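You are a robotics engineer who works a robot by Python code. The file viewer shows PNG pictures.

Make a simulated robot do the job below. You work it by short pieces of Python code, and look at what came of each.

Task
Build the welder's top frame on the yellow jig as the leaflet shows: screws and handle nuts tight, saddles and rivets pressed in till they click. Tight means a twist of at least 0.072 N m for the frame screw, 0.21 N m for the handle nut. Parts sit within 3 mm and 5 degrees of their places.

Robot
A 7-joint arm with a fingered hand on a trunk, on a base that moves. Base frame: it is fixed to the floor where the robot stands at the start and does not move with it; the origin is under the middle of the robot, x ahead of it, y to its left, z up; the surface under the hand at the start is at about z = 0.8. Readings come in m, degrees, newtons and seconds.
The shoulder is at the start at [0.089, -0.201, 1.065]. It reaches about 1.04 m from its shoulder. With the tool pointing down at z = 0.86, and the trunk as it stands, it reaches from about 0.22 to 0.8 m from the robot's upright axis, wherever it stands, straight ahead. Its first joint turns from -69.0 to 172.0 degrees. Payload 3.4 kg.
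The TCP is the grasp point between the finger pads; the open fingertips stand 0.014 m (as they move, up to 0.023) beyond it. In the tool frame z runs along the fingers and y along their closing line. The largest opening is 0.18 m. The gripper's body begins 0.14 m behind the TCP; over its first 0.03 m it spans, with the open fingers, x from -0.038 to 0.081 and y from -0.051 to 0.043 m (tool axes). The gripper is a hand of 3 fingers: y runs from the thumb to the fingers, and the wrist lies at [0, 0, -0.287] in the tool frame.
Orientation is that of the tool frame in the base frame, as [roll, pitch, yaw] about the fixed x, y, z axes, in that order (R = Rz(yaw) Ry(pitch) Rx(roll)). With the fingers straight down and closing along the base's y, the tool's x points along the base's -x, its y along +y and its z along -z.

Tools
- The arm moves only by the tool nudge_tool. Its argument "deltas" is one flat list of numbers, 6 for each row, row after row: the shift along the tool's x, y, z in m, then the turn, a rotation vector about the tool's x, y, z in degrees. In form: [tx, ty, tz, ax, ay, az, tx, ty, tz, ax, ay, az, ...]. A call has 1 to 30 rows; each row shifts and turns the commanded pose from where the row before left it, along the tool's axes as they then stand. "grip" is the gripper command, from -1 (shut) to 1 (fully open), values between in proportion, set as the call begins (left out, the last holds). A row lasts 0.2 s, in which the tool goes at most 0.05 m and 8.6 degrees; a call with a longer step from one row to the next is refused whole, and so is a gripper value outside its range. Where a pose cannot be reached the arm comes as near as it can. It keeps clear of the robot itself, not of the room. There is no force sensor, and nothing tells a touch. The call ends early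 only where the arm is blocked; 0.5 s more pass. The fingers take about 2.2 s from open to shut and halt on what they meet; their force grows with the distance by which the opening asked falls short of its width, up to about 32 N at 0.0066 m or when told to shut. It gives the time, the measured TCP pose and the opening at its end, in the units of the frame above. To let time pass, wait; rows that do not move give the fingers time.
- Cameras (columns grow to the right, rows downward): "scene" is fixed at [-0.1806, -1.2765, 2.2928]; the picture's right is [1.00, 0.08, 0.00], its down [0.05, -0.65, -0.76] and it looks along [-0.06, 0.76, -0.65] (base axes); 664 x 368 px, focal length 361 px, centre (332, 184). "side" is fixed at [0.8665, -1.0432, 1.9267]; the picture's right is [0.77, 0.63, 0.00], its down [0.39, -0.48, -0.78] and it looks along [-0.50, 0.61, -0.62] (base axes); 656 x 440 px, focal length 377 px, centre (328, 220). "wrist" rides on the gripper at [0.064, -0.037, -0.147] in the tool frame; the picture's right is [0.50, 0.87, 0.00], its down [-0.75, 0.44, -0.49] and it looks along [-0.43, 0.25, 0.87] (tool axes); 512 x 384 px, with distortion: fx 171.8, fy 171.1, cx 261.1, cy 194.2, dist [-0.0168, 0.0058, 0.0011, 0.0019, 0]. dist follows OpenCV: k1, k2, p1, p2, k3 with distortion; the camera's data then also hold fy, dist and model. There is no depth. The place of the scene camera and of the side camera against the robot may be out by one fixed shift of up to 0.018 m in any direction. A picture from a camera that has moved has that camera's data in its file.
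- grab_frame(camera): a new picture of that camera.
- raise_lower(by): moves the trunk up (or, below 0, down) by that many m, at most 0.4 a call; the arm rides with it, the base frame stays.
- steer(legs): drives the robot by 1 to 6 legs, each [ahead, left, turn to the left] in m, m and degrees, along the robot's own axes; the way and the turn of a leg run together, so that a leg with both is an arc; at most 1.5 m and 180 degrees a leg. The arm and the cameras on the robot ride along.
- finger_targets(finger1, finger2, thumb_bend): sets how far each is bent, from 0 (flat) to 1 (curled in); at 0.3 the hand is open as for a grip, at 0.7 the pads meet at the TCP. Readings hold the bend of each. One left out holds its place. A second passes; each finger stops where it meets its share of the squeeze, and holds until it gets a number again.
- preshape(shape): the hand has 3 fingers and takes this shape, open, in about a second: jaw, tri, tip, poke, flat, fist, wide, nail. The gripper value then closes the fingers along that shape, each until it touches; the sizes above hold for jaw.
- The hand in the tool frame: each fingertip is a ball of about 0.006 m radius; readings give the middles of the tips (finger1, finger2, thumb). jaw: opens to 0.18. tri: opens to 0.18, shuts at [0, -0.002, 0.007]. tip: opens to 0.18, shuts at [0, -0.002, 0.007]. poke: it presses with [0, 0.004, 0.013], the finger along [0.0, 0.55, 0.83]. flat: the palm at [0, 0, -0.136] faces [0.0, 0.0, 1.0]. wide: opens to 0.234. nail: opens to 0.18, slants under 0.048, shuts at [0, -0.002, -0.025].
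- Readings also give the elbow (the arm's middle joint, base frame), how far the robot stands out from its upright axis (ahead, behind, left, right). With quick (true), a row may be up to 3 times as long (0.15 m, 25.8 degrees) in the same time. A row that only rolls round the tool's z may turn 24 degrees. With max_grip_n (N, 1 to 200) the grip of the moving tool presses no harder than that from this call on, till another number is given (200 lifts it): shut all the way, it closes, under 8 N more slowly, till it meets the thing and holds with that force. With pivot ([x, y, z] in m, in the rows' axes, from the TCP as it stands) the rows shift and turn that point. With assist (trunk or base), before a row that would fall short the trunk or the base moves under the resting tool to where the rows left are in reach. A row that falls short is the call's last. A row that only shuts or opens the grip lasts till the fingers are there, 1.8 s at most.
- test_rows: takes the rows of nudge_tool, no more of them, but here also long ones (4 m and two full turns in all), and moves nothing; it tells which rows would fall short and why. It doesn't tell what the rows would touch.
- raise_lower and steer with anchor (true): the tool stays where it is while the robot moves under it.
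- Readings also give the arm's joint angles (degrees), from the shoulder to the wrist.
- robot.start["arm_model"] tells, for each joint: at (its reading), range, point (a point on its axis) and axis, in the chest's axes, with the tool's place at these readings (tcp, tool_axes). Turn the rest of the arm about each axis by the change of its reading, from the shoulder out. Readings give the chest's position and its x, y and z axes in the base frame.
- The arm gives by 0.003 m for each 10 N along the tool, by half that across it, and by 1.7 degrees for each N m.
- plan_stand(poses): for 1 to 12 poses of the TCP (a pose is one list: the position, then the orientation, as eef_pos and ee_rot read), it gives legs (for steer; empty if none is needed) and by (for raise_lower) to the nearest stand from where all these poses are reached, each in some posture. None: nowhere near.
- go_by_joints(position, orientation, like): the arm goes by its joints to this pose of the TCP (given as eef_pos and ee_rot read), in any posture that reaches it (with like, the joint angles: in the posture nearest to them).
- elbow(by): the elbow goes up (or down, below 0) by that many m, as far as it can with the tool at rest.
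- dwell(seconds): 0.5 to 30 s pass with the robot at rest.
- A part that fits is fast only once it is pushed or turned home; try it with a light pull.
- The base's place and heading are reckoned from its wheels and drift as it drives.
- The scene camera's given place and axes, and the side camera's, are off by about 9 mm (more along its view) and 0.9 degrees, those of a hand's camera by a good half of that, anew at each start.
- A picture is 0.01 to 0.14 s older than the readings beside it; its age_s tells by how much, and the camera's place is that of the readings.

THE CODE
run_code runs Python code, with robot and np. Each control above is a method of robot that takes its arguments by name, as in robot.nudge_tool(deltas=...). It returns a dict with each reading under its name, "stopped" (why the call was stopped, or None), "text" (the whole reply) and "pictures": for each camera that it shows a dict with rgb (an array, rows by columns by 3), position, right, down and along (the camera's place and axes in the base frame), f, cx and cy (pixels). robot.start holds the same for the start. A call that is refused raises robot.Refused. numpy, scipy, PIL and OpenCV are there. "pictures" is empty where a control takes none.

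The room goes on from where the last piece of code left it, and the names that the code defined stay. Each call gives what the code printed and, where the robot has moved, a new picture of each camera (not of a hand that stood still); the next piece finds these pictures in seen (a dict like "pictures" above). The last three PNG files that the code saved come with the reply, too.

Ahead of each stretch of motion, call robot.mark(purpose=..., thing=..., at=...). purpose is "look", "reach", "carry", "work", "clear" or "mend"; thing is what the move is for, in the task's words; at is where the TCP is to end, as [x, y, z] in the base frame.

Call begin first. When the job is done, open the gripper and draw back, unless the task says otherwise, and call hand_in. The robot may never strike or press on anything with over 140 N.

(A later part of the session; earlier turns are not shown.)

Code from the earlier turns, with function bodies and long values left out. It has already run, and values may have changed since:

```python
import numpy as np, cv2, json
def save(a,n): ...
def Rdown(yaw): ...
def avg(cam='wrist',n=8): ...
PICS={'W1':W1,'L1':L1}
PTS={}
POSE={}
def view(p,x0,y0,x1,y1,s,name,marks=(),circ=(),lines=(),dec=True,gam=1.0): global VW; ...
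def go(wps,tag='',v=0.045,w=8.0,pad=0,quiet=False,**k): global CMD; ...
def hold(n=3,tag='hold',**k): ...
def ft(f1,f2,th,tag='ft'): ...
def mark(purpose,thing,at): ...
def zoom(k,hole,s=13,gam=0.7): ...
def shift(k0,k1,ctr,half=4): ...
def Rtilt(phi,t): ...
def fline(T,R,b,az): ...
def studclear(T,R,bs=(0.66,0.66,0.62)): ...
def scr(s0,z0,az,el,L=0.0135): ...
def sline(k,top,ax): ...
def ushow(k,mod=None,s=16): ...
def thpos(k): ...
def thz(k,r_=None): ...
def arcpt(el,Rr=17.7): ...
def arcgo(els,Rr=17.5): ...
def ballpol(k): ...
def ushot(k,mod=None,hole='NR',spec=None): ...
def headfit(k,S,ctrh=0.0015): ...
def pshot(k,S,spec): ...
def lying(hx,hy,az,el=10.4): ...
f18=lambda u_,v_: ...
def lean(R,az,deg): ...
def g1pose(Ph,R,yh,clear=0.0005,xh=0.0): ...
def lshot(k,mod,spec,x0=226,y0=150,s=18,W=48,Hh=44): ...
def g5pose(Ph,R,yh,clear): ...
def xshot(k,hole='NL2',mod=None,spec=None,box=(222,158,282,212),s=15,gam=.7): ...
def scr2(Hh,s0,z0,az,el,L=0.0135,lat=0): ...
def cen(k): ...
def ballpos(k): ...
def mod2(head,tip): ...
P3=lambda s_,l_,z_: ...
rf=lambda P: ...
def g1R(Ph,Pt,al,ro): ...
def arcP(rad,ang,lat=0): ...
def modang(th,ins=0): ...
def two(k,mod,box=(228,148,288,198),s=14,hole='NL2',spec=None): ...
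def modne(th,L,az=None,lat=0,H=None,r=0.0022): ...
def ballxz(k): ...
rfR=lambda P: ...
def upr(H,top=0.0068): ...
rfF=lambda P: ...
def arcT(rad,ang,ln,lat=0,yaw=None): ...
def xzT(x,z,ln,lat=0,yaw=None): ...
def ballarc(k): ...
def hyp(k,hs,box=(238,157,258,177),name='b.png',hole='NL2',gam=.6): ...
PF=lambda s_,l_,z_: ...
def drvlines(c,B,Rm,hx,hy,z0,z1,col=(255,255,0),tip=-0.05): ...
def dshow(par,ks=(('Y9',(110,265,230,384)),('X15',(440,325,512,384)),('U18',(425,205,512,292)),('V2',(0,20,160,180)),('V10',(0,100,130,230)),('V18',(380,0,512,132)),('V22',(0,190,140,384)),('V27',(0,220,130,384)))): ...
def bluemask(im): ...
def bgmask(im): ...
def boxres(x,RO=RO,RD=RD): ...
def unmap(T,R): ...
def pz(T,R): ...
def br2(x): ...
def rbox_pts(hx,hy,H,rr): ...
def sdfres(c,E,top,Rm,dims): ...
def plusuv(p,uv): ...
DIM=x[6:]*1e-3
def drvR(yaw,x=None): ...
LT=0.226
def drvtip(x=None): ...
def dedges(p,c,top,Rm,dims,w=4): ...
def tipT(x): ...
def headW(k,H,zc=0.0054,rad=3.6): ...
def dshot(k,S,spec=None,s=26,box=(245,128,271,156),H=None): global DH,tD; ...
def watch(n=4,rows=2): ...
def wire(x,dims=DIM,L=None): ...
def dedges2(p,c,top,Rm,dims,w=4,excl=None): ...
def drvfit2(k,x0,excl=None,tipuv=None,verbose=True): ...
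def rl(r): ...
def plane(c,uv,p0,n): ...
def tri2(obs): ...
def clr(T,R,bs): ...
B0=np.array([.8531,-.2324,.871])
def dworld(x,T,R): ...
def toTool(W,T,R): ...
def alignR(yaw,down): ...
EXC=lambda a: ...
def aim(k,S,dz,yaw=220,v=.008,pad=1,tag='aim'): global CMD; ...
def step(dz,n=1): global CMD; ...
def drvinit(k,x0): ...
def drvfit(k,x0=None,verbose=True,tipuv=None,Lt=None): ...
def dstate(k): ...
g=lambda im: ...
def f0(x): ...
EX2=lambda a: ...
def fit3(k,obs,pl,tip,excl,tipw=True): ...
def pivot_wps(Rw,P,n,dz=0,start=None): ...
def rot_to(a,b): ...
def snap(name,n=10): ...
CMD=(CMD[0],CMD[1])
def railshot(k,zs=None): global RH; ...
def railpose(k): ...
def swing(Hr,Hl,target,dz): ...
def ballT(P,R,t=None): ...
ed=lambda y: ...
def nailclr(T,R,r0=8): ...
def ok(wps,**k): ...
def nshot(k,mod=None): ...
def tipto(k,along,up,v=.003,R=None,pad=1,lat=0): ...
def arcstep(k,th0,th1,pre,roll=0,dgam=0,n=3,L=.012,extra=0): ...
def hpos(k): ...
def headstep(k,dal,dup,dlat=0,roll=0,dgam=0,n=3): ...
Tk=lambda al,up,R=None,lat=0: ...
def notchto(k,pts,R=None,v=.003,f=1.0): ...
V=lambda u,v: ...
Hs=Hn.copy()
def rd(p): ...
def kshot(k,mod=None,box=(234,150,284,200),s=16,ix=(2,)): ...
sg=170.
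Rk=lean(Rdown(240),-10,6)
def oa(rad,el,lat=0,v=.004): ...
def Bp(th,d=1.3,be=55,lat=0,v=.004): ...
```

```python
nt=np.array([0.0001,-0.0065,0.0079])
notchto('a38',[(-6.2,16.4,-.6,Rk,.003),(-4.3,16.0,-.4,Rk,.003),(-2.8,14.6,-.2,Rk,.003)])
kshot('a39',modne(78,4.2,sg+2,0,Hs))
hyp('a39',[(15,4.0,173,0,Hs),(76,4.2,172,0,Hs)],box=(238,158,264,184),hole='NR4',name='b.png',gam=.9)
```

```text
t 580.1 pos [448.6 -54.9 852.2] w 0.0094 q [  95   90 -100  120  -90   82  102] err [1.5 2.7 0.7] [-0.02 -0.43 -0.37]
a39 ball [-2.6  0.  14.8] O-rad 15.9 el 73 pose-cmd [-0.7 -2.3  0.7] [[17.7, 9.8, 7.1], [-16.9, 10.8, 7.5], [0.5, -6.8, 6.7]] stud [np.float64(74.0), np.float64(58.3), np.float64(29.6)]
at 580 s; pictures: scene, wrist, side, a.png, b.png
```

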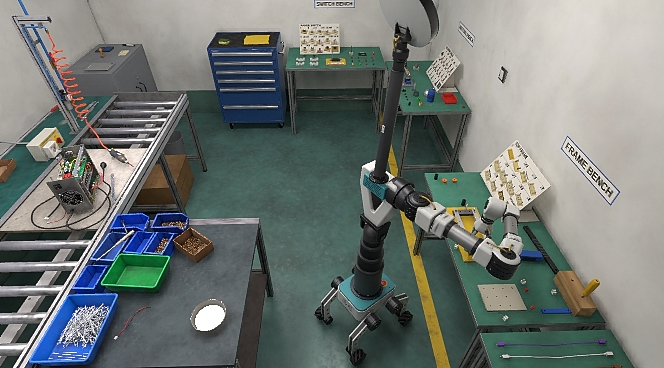

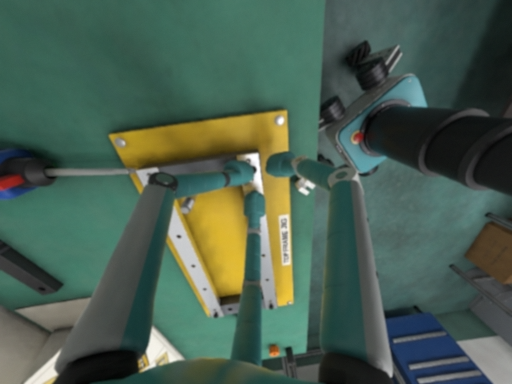

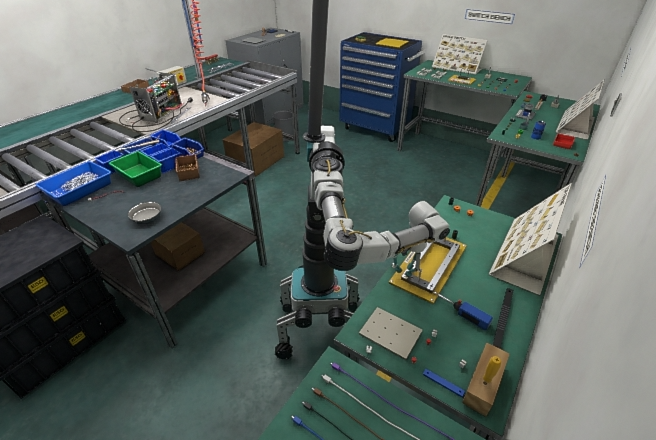

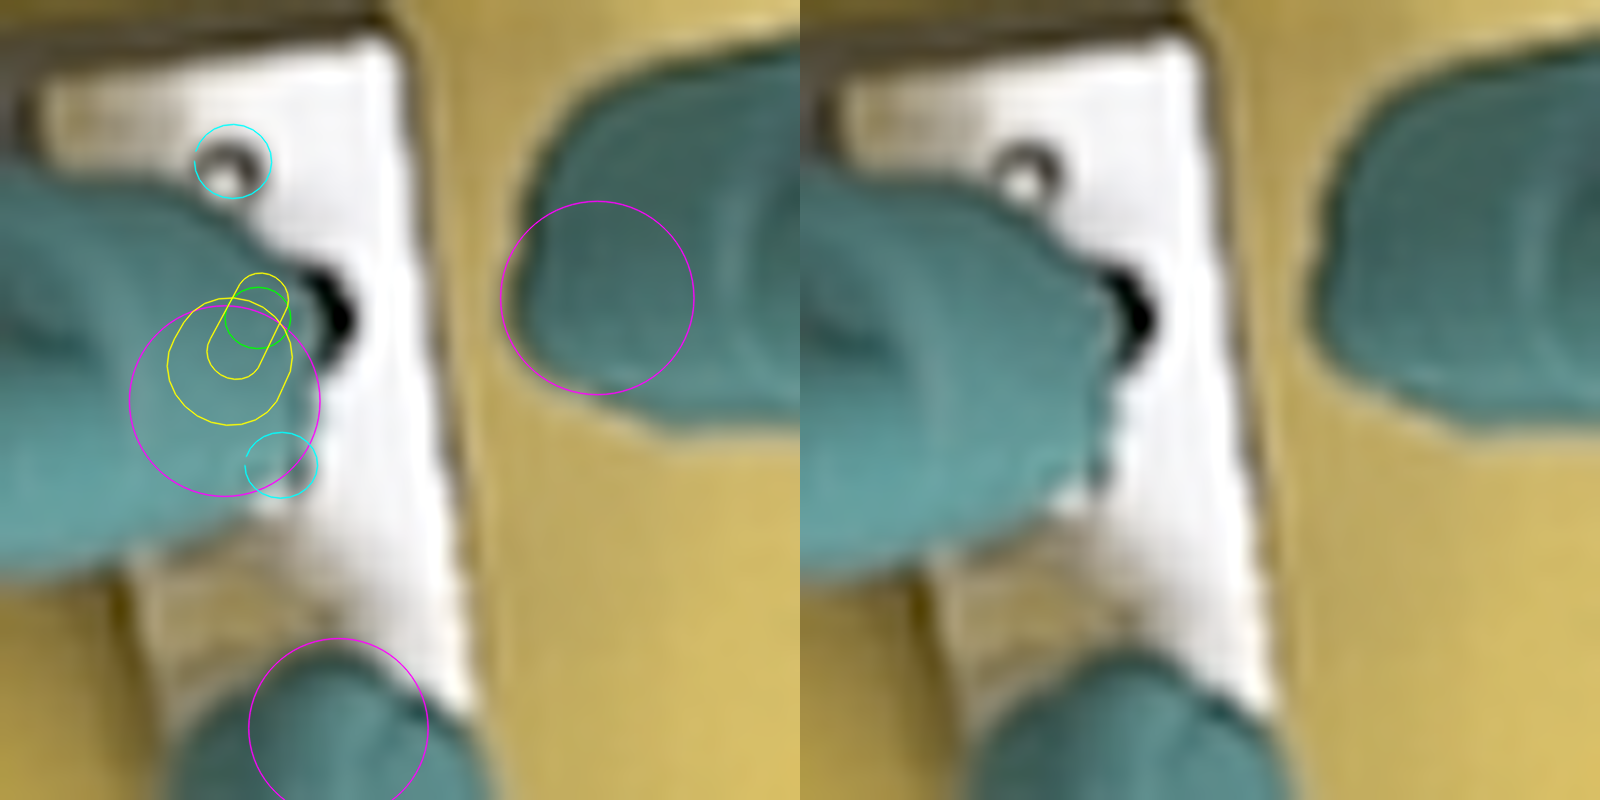

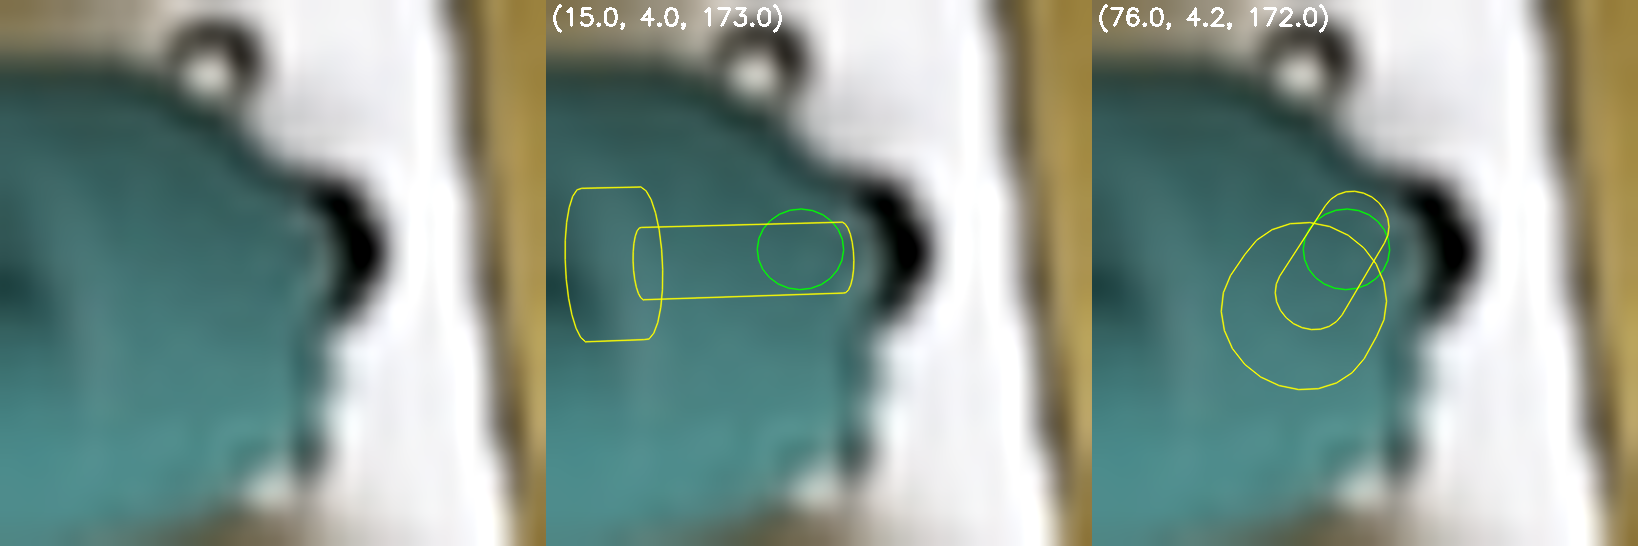

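```python
nt=np.array([0.0005,-0.0068,0.0067])
notchto('a39',[(-4.5,16.0,-.6,Rk,.004),(-12,17,-1.5,Rk,.01)])
kshot('a40',upr(Hs))
hyp('a40',[(90,6.7,172,0,Hs,.0018),(65,5,42,0,Hs)],box=(244,156,270,182),hole='NR4',name='b.png',gam=.9)
```

```text
t 581.4 pos [456.8 -57.  853.7] w 0.0089 q [  95   90 -100  119  -89   83  101] err [ 0.2  0.7 -0.1] [ 0.03 -0.34 -0.37]
a40 ball [-11.4  -2.   16.5] O-rad 21.7 el 51 pose-cmd [-0.2 -1.6  0.7] [[17.7, 9.8, 7.1], [-16.9, 10.8, 7.5], [-0.6, -6.3, 7.2]] stud [np.float64(65.3), np.float64(49.5), np.float64(25.4)]
at 581 s; pictures: scene, wrist, side, a.png, b.png
```

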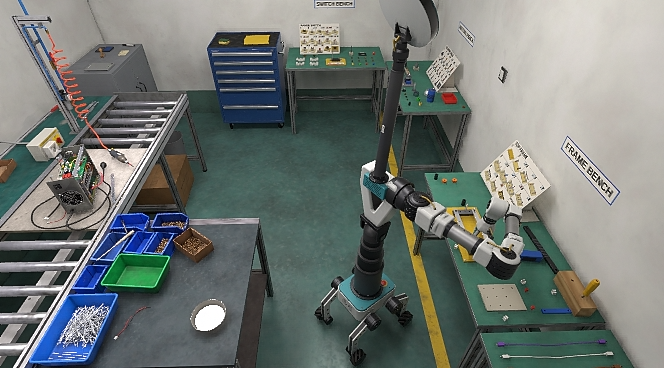

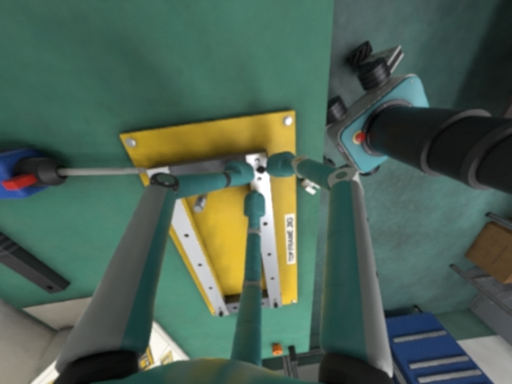

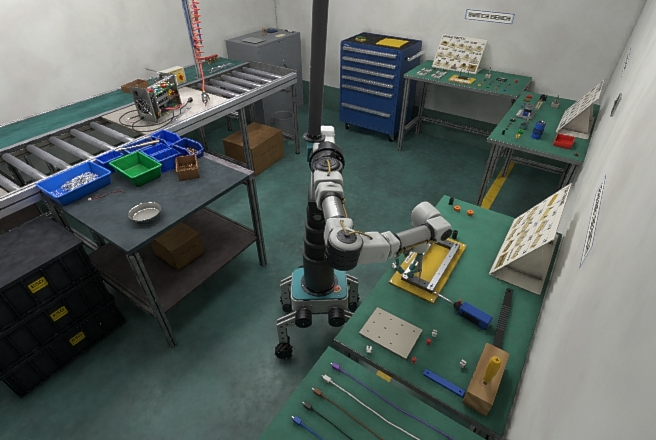

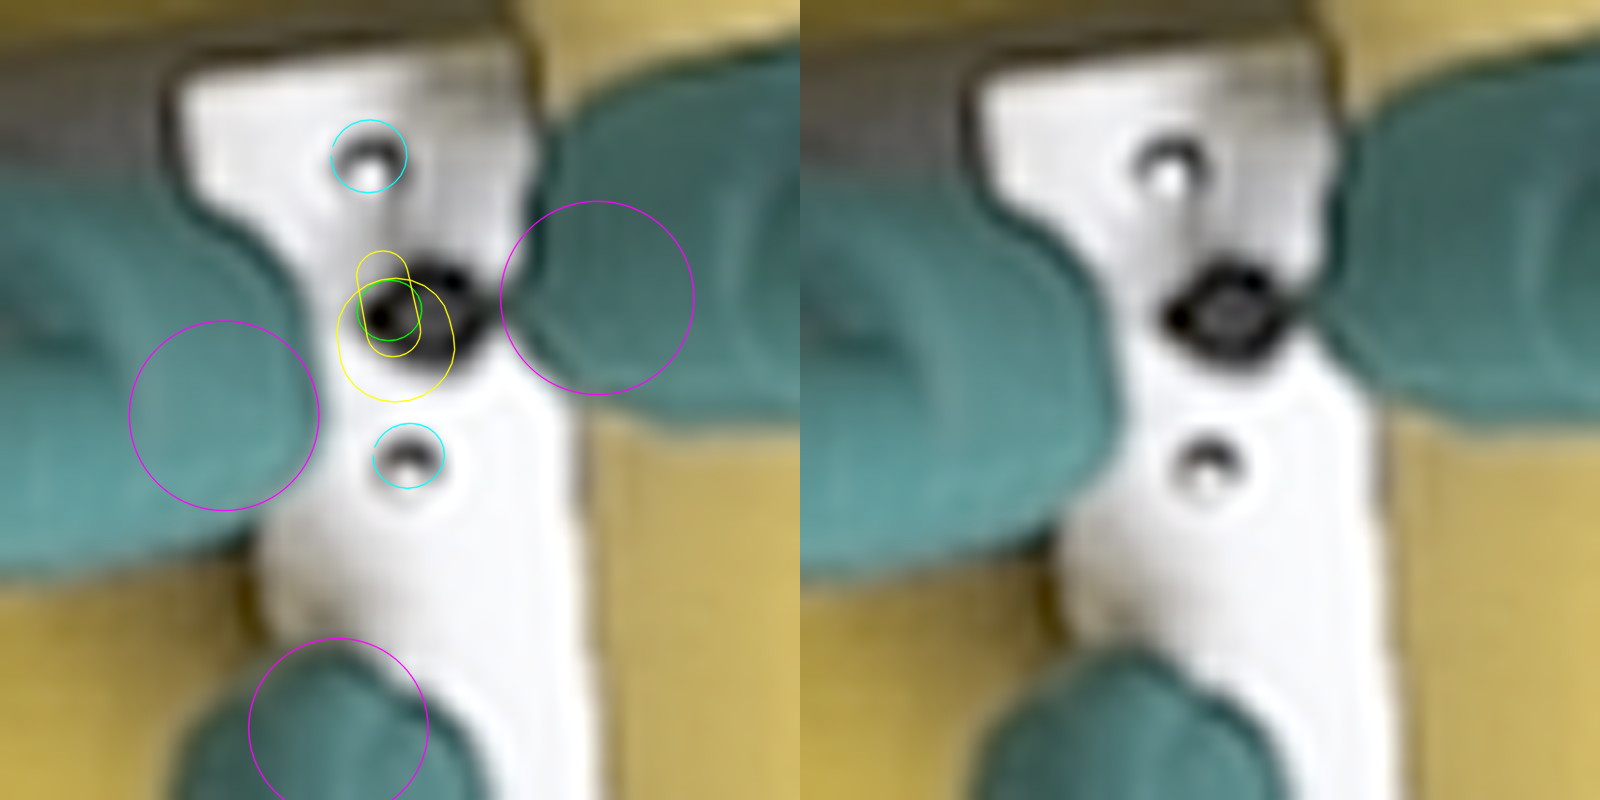

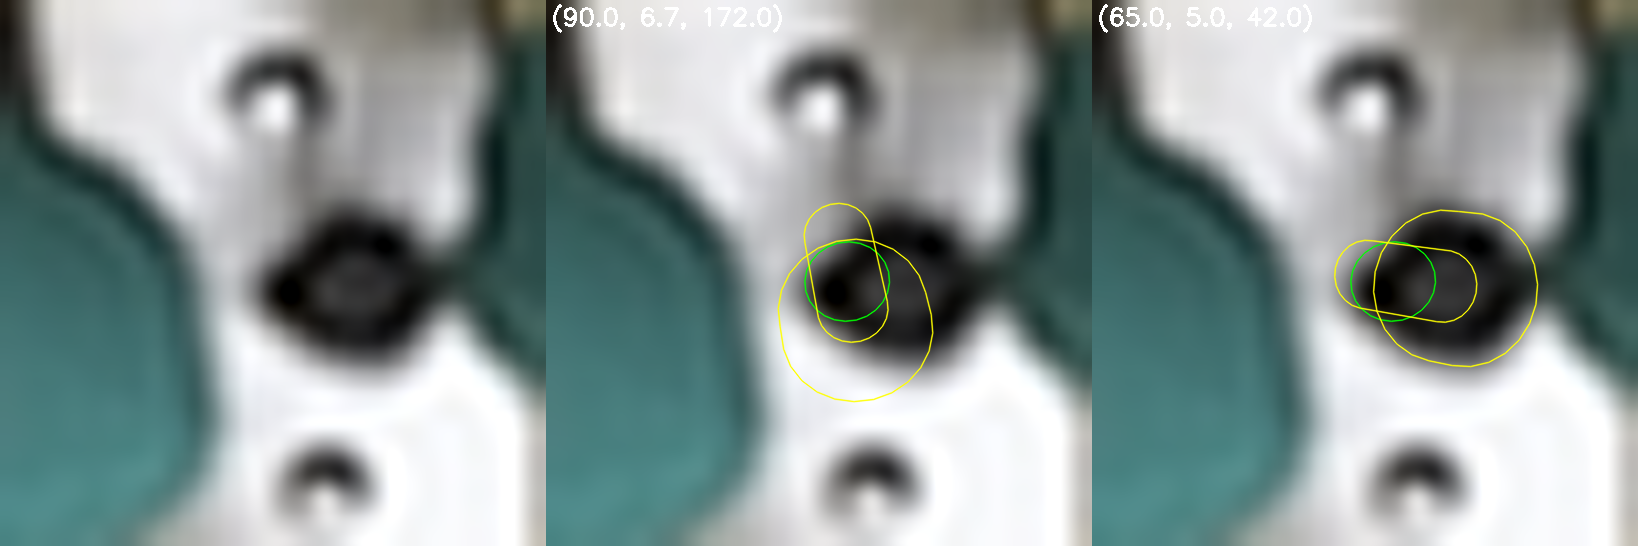

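```python
Ru=Rdown(222); Tu=Hs+[0.0002,0.0002,0.0094+0.0073]
print(np.array(studclear(Tu,Ru,(.64,.64,.64))[0]))
mark('mend','frame screw',Tu)
ft(0.645,0.645,0.655)
T,R=POSE['a40']; off=T-CMD[0]
go([(Tu-off+[0,0,0.003],Ru,.008,10),(Tu-off-[0,0,0.0005],Ru,.005)],'a41',pad=1,max_grip_n=4)
kshot('a41',modne(65,5,42,0,Hs),ix=(0,1,2))
```

```text
[72.5 48.3 43.2]
t 582.2 None w 0.0173 bend [0.64, 0.64, 0.65] tips [[17.7, 9.8, 7.1], [-16.9, 10.8, 7.5], [0.6, -16.5, 7.1]] err [ 0.3  0.6 -0.4]
Traceback (most recent call last):
  File "code382", line 6, in <module>
    go([(Tu-off+[0,0,0.003],Ru,.008,10),(Tu-off-[0,0,0.0005],Ru,.005)],'a41',pad=1,max_grip_n=4)
    ~~^^^^^^^^^^^^^^^^^^^^^^^^^^^^^^^^^^^^^^^^^^^^^^^^^^^^^^^^^^^^^^^^^^^^^^^^^^^^^^^^^^^^^^^^^^
  File "code71", line 6, in go
    r=keep(robot.nudge_tool(deltas=flat(rows[:30]),**k),tag); rows=rows[30:]; k.pop('grip',None)
           ~~~~~~~~~~~~~~~~^^^^^^^^^^^^^^^^^^^^^^^^^^^^
Refused: row 1 steps farther than a row can; nothing moved
at 582 s; pictures: scene, wrist, side
```

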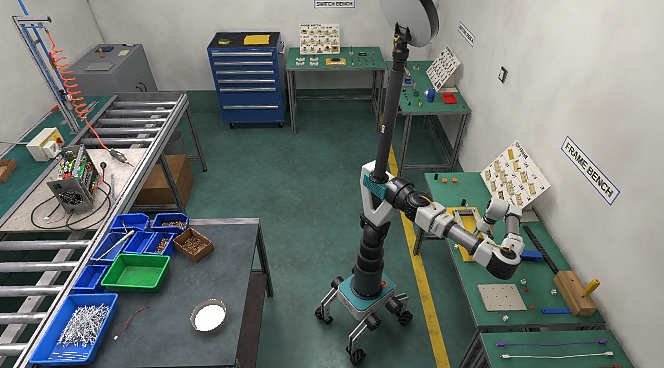

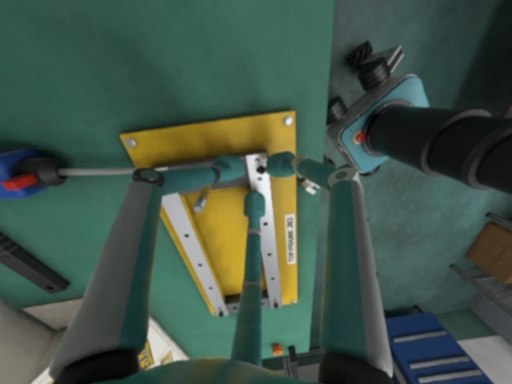

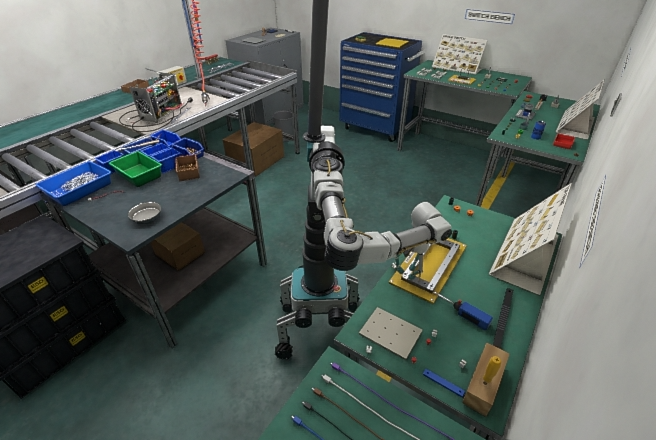

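```python
go([(Tu-off+[0,0,0.003],Ru,.008,8),(Tu-off-[0,0,0.0005],Ru,.005)],'a41',pad=1,max_grip_n=4)
kshot('a41',modne(65,5,42,0,Hs),ix=(0,1,2))
```

```text
t 583.4 pos [451.6 -58.7 847.2] w 0.0173 q [ 93  90 -99 124 -96  82 125] err [1.3 1.3 1.5] [-0.2  -0.26 -0.18]
a41 ball [ 0.4 -1.   9.6] O-rad 10.1 el 80 pose-cmd [-1.  -1.9  1.3] [[17.7, 9.8, 7.1], [-16.9, 10.8, 7.5], [0.6, -16.5, 7.1]] stud [np.float64(71.7), np.float64(47.5), np.float64(42.7)]
at 583 s; pictures: scene, wrist, side, a.png
```

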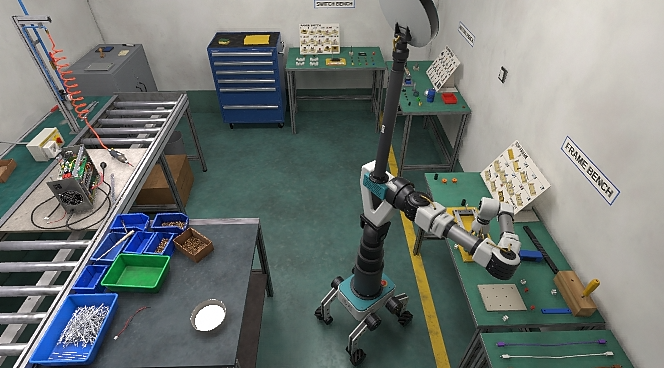

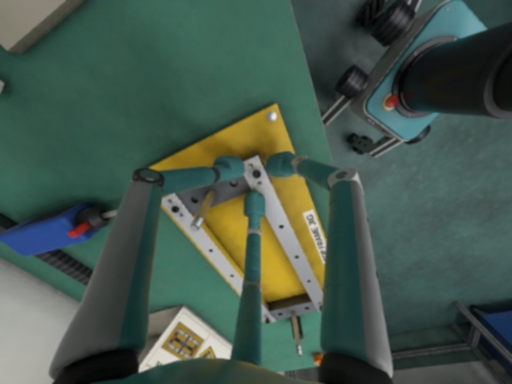

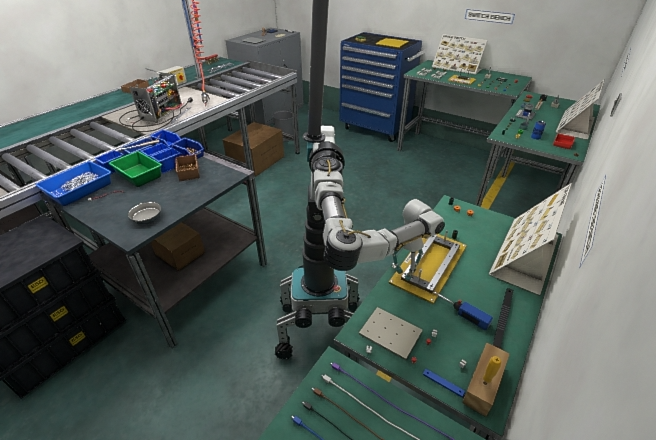

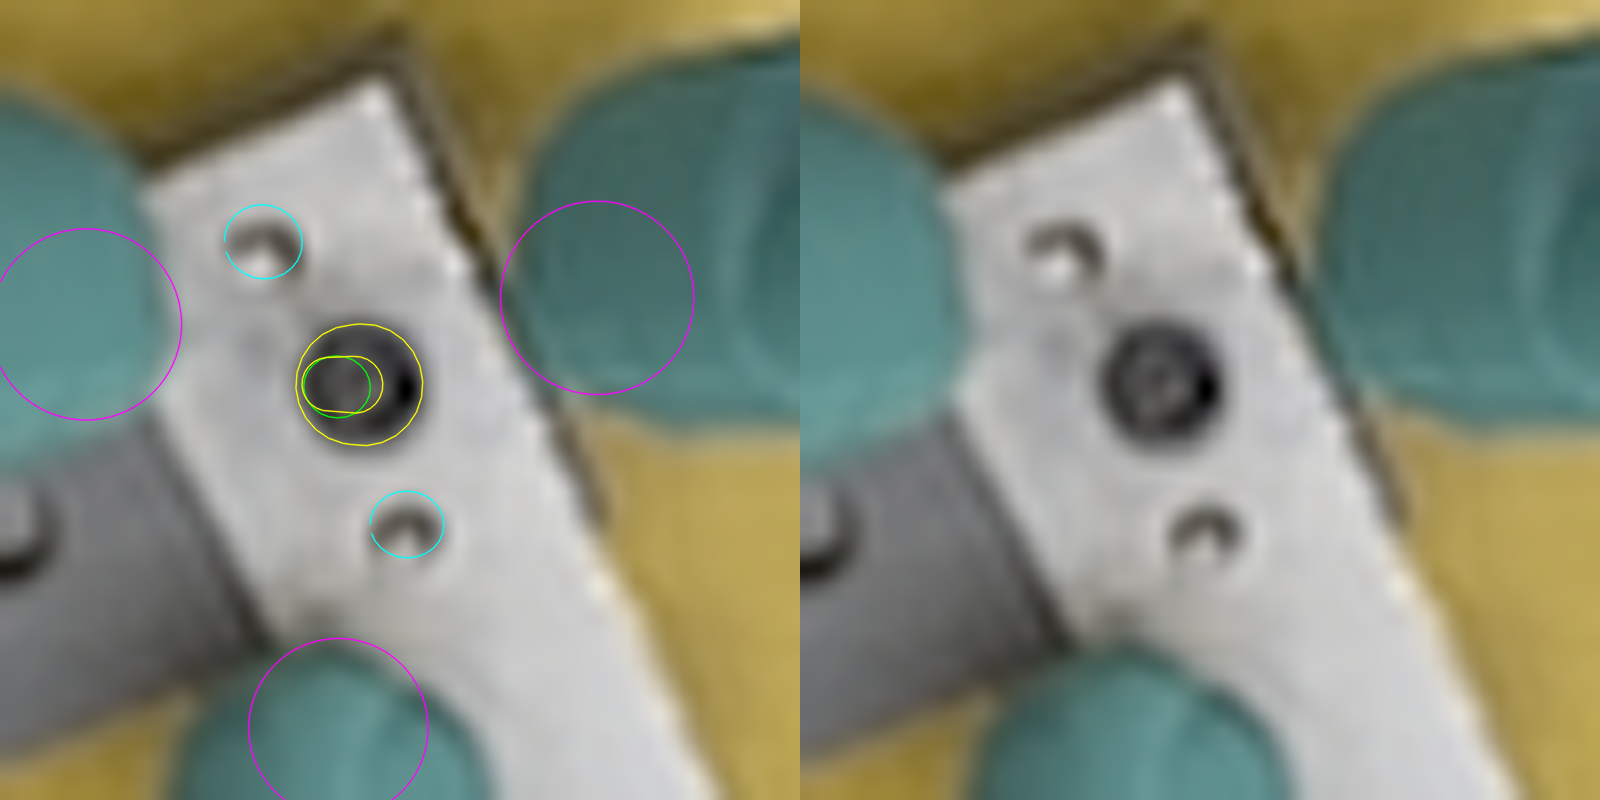

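```python
ft(0.688,0.686,0.686); 
kshot('a42',upr(Hs),ix=(0,1,2))
```

```text
t 584.5 None w 0.0048 bend [0.68, 0.67, 0.68] tips [[10.1, 5.4, 7.9], [-12.4, 6.0, 7.3], [0.0, -10.2, 6.6]] err [1.3 1.4 1.4]
a42 ball [-1.1 -1.4  9.5] O-rad 10.4 el 71 pose-cmd [-1.  -2.   1.2] [[10.1, 5.4, 7.9], [-12.4, 6.0, 7.3], [0.0, -10.2, 6.6]] stud [np.float64(71.6), np.float64(47.5), np.float64(42.6)]
at 585 s; pictures: scene, wrist, side, a.png
```

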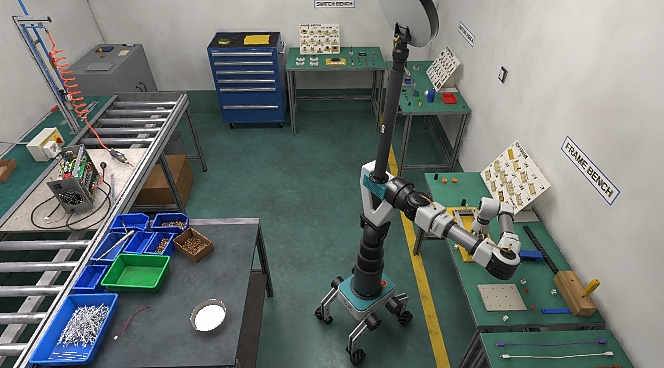

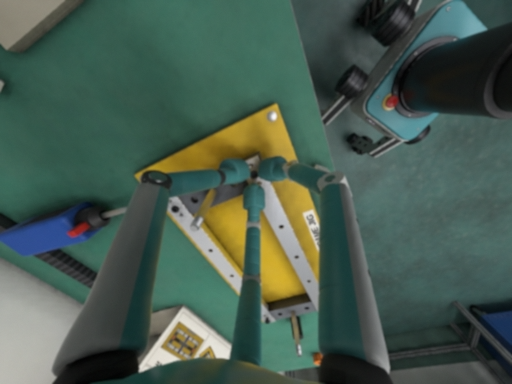

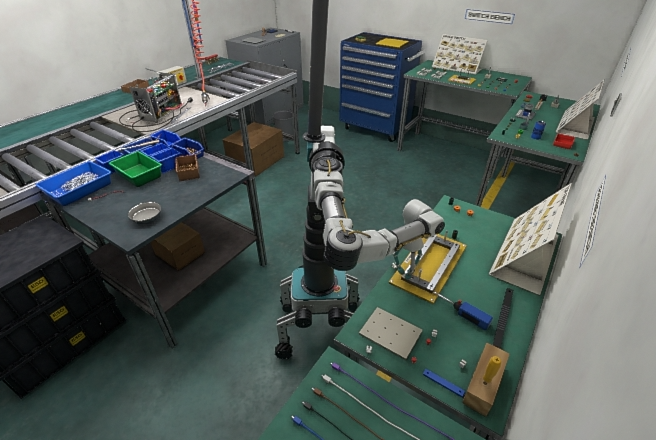

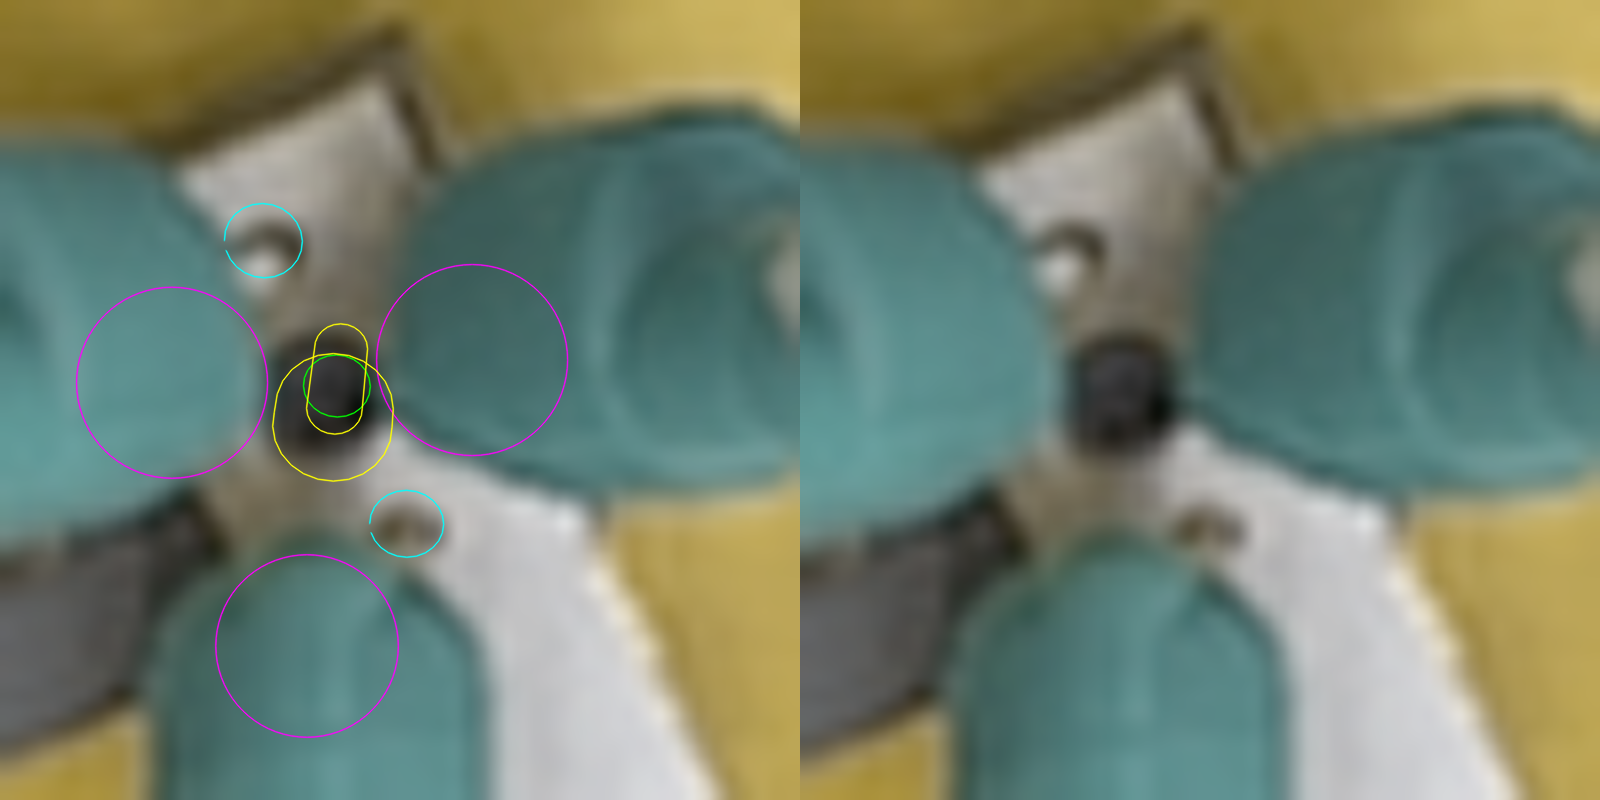

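```python
hold(3)
kshot('a43',upr(Hs+[0,.0005,0]),ix=(0,1,2))
```

```text
t 585.6 w 0.0047 tips [[10.1, 5.4, 7.9], [-10.0, 6.3, 8.1], [0.0, -10.2, 6.6]] err [1.7 1.6 1.7]
a43 ball [-0.9 -1.2  9.6] O-rad 10.5 el 73 pose-cmd [-1.4 -2.3  1.6] [[10.1, 5.4, 7.9], [-10.0, 6.3, 8.1], [0.0, -10.2, 6.6]] stud [np.float64(71.2), np.float64(47.2), np.float64(42.1)]
at 586 s; pictures: scene, wrist, side, a.png
```

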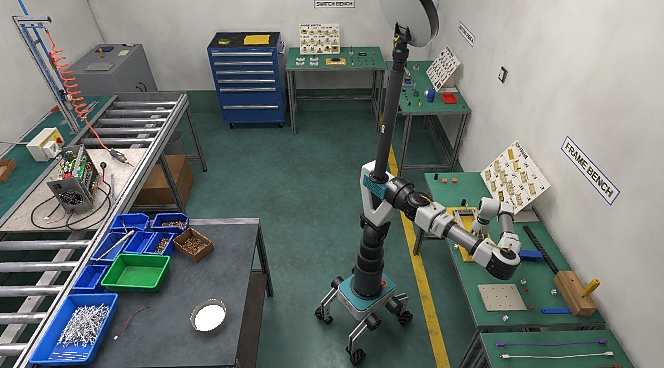

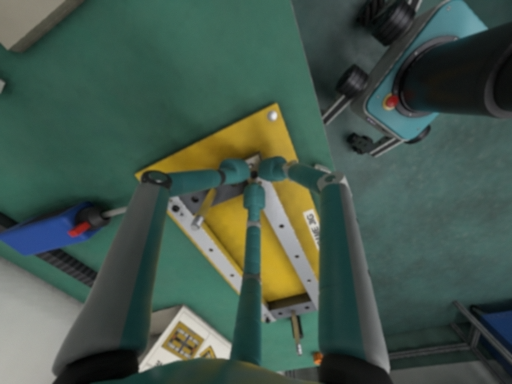

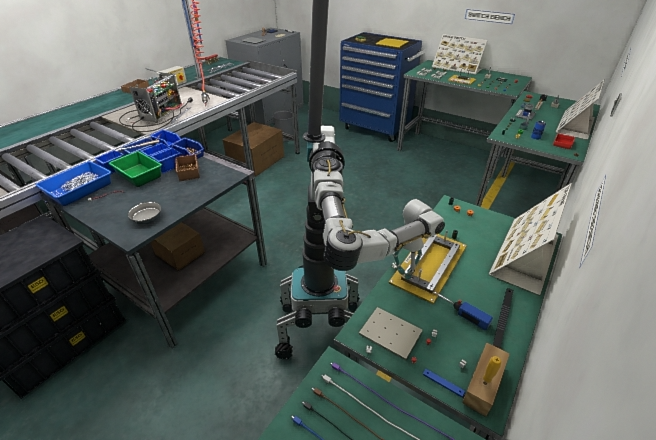

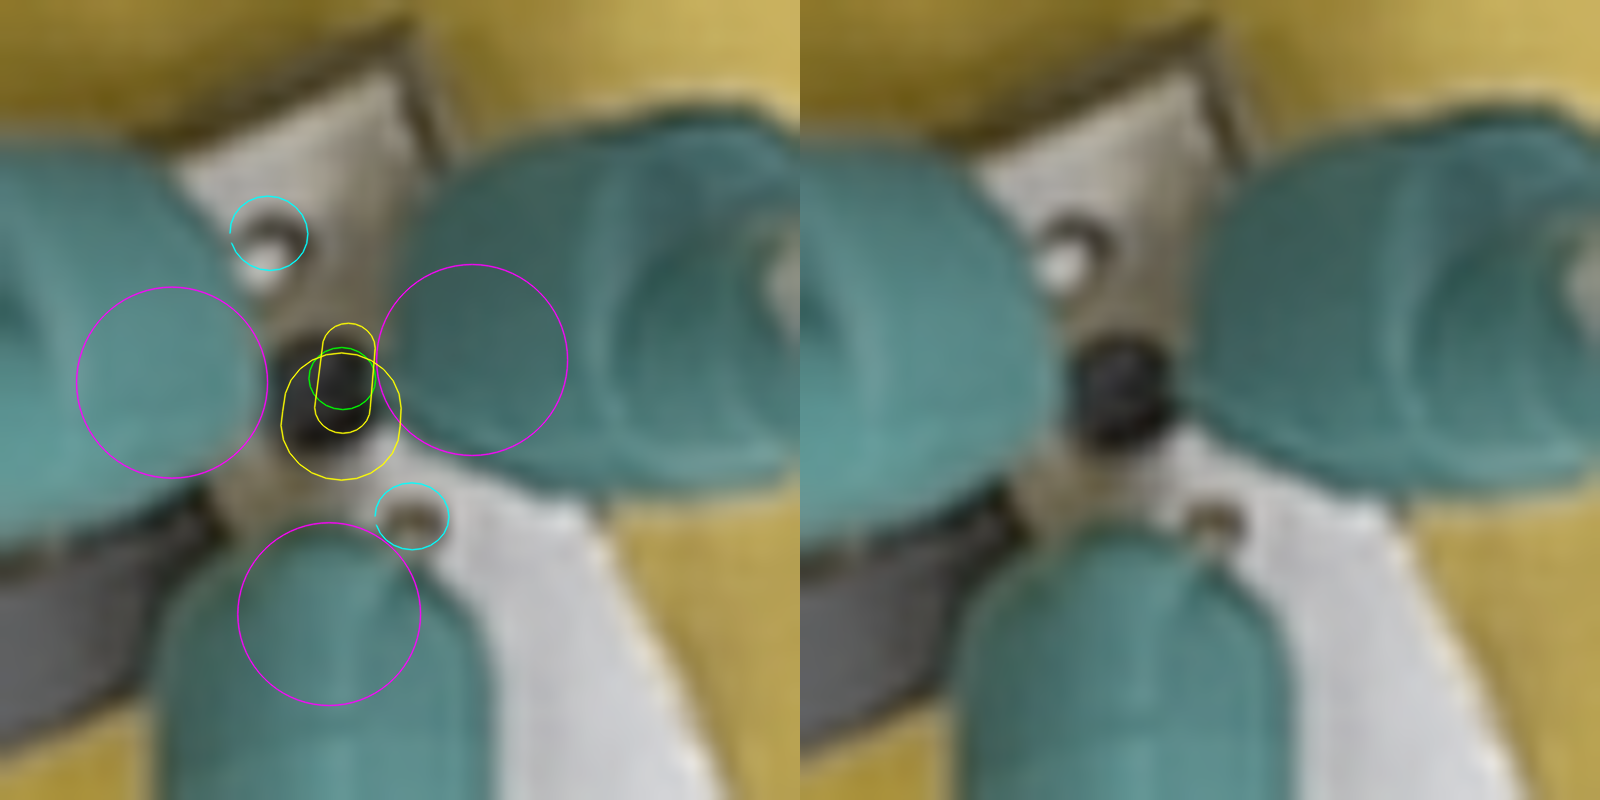

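```python
d_=np.array([np.cos(np.radians(99)),np.sin(np.radians(99)),0])
go([(CMD[0]+d_*0.0036-[0,0,0.0007],CMD[1],.002)],'a44',pad=1)
kshot('a44',upr(Hs+[0,.0005,0]),ix=(0,1,2))
```

```text
t 586.7 pos [452.  -54.5 845.8] w 0.0045 q [ 93  90 -99 124 -96  82 125] err [2.3 2.  0.7] [-0.2  -0.26 -0.18]
a44 ball [-0.2 -3.2  7.9] O-rad 8.7 el 74 pose-cmd [-1.3 -1.6  1. ] [[9.0, 5.5, 7.2], [-7.7, 5.8, 8.3], [-0.7, -12.3, 8.1]] stud [np.float64(71.6), np.float64(48.8), np.float64(40.8)]
at 587 s; pictures: scene, wrist, side, a.png
```

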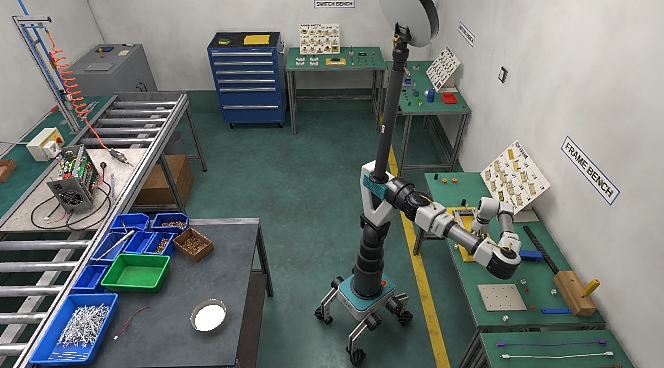

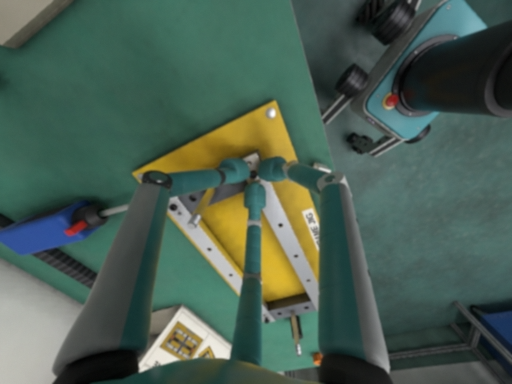

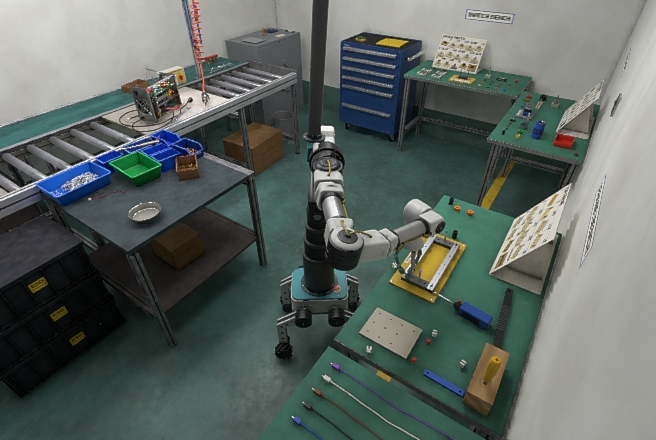

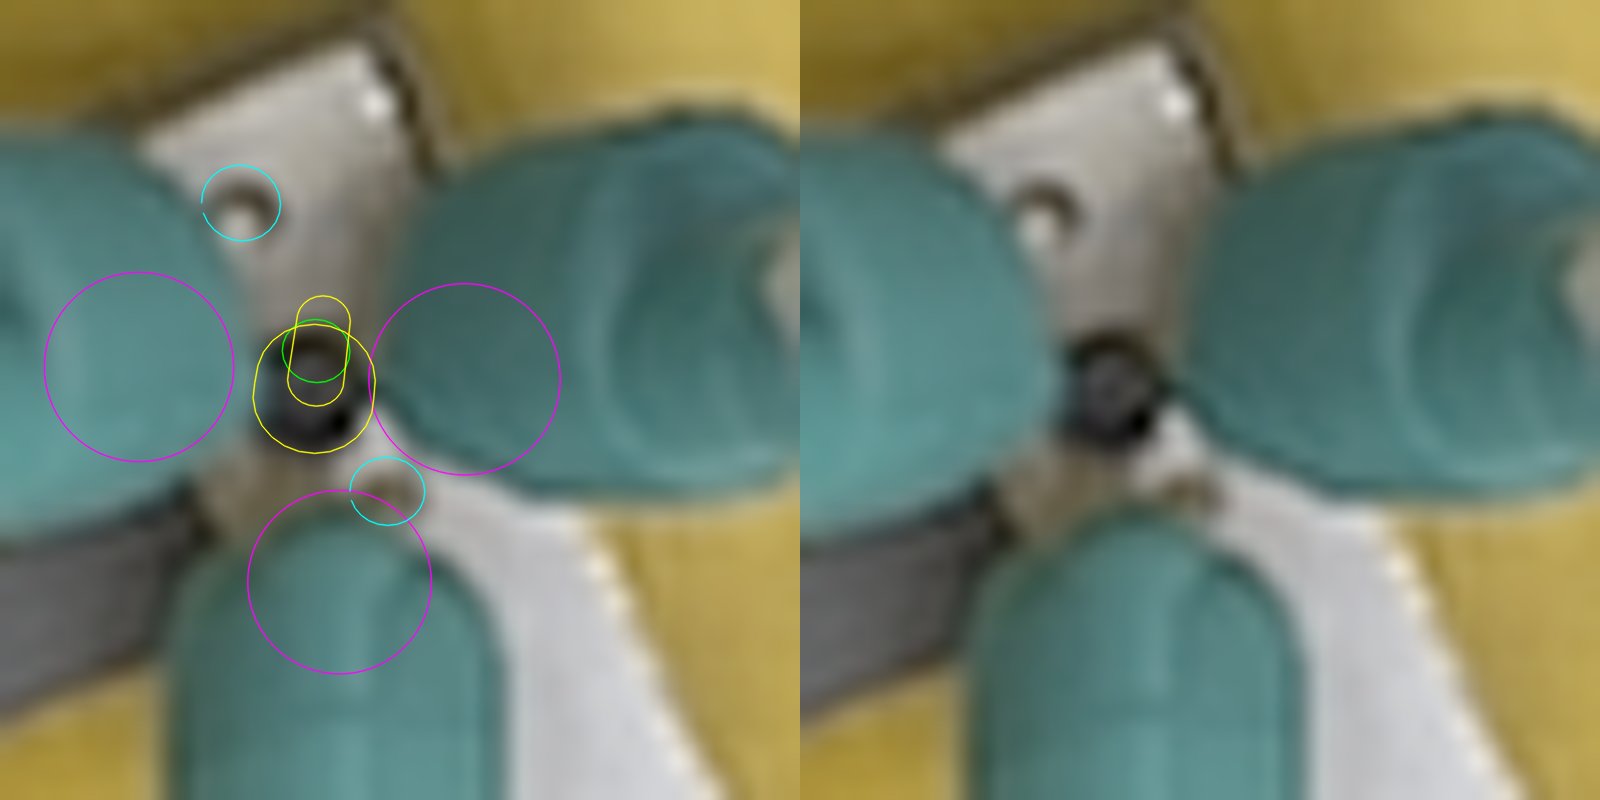

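```python
mark('clear','frame screw',CMD[0]+[0,0,.02])
ft(0.655,0.655,0.645)
go([(CMD[0]+[0,0,0.016],CMD[1],.012)],'a45',pad=0)
kshot('a45',upr(Hs+[0,.0005,0]),ix=(0,1,2),box=(230,140,280,190))
```

```text
t 587.8 None w 0.0166 bend [0.65, 0.65, 0.64] tips [[14.9, 8.2, 6.4], [-15.0, 7.7, 7.1], [0.3, -19.0, 7.2]] err [1.9 2.3 0.4]
t 588.6 pos [450.4 -54.6 862.3] w 0.0167 q [ 94  90 -97 124 -95  84 125] err [0.7 1.9 1.2] [-0.13 -0.19 -0.18]
a45 ball [-0.4 -3.3 24.7] O-rad 25.2 el 84 pose-cmd [-0.8 -2.   0.7] [[14.9, 8.2, 6.4], [-15.0, 7.7, 7.1], [0.3, -19.0, 7.2]] stud [np.float64(72.0), np.float64(49.4), np.float64(41.0)]
at 589 s; pictures: scene, wrist, side, a.png
```

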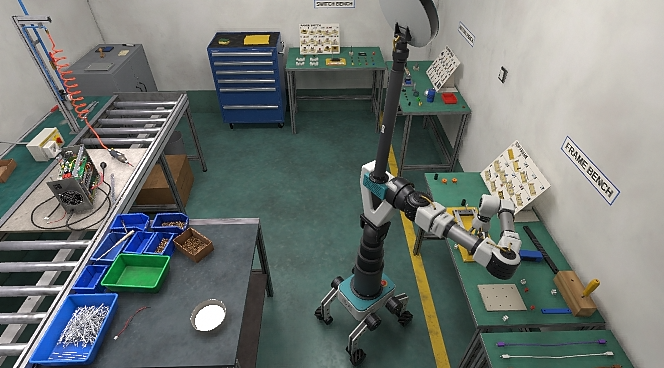

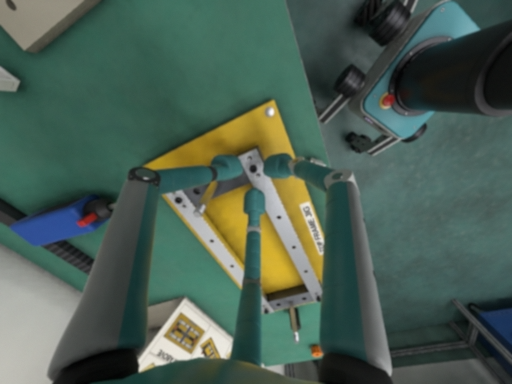

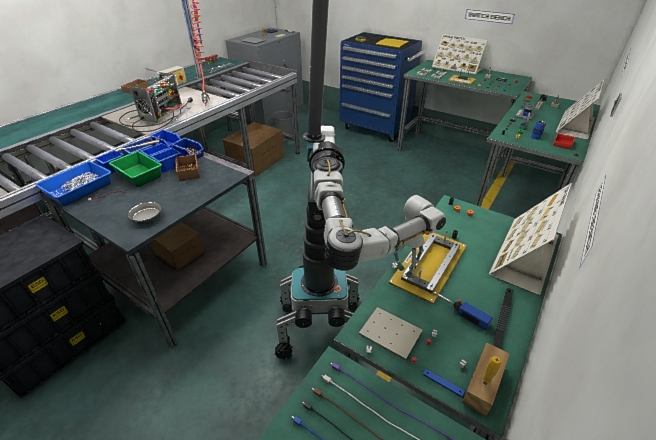

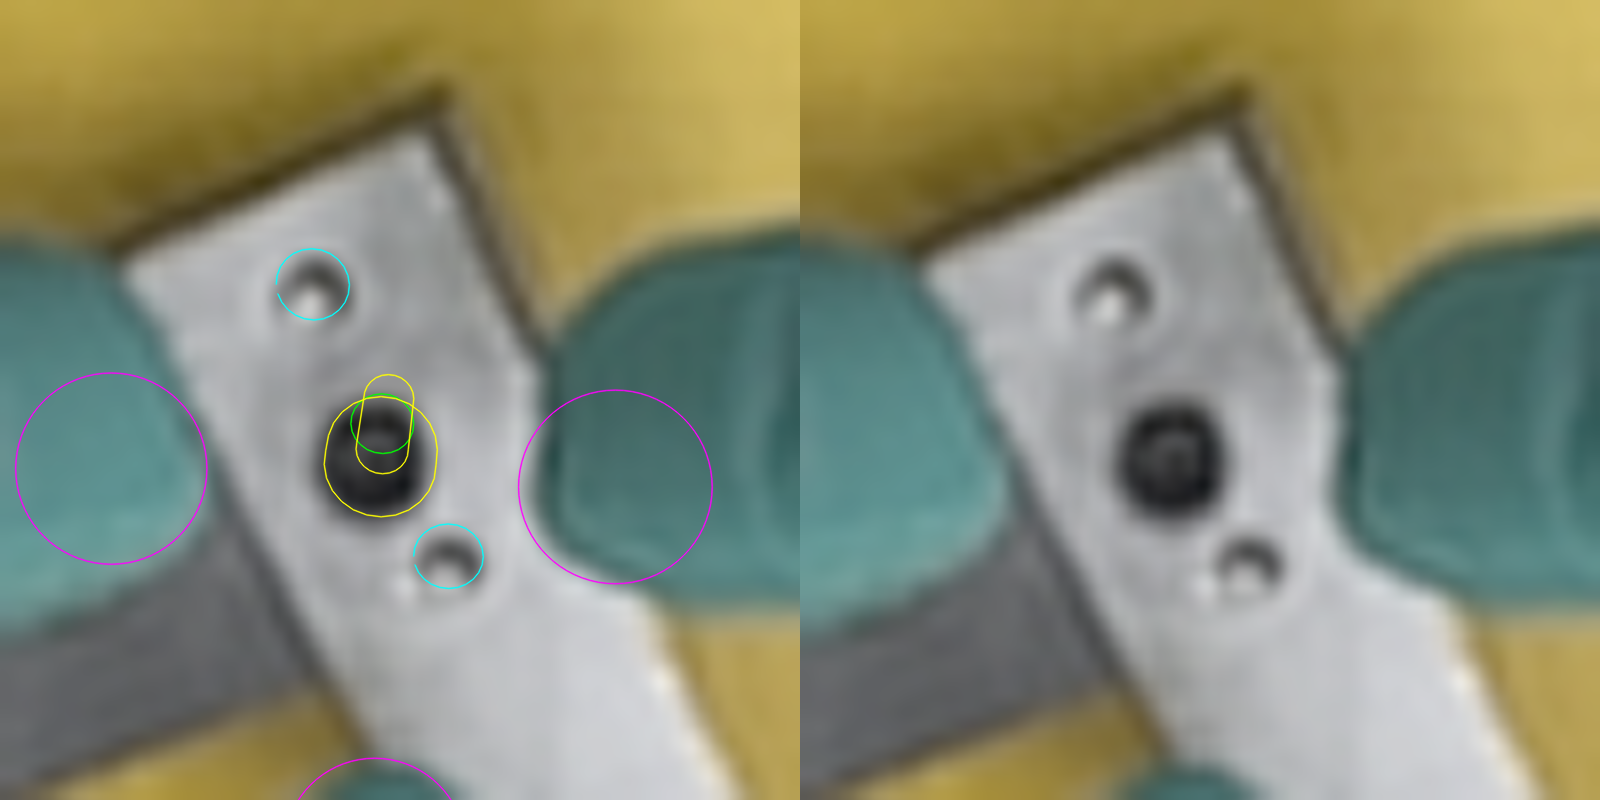

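```python
PTS['NR4']=Hs+[0.0005,0.0005,0]; HNR=PTS['NR4'].copy()
print(DIM,LT,B0)
```

```text
[0.0206506  0.02036848 0.1082916  0.00585222] 0.226 [ 0.8531 -0.2324  0.871 ]
at 589 s; pictures: none, as the robot has not moved
```

```python
save(np.vstack([view(PICS['a34'],0,150,160,260,8,None,gam=.9),view(PICS['a45'],0,170,160,280,8,None,gam=.9)]),'a.png')
ps=avg('side',24); pc=avg('scene',24)
save(np.vstack([view(ps,400,250,540,420,7,None,dec=False),]),'b.png')
print([k for k in PICS if k[0]=='a'])
```

```text
['a0', 'a1', 'a2', 'a3', 'a4', 'a5', 'a6', 'a7', 'a8', 'a9', 'a10', 'a11', 'a12', 'a13', 'a14', 'a15', 'a16', 'a17', 'a18', 'a19', 'a20', 'a21', 'a22', 'a23', 'a24', 'a25', 'a26', 'a27', 'a28', 'a29', 'a30', 'a31', 'a32', 'a33', 'a34', 'a35', 'a36', 'a37', 'a38', 'a39', 'a40', 'a41', 'a42', 'a43', 'a44', 'a45']
at 589 s; pictures: a.png, b.png
```

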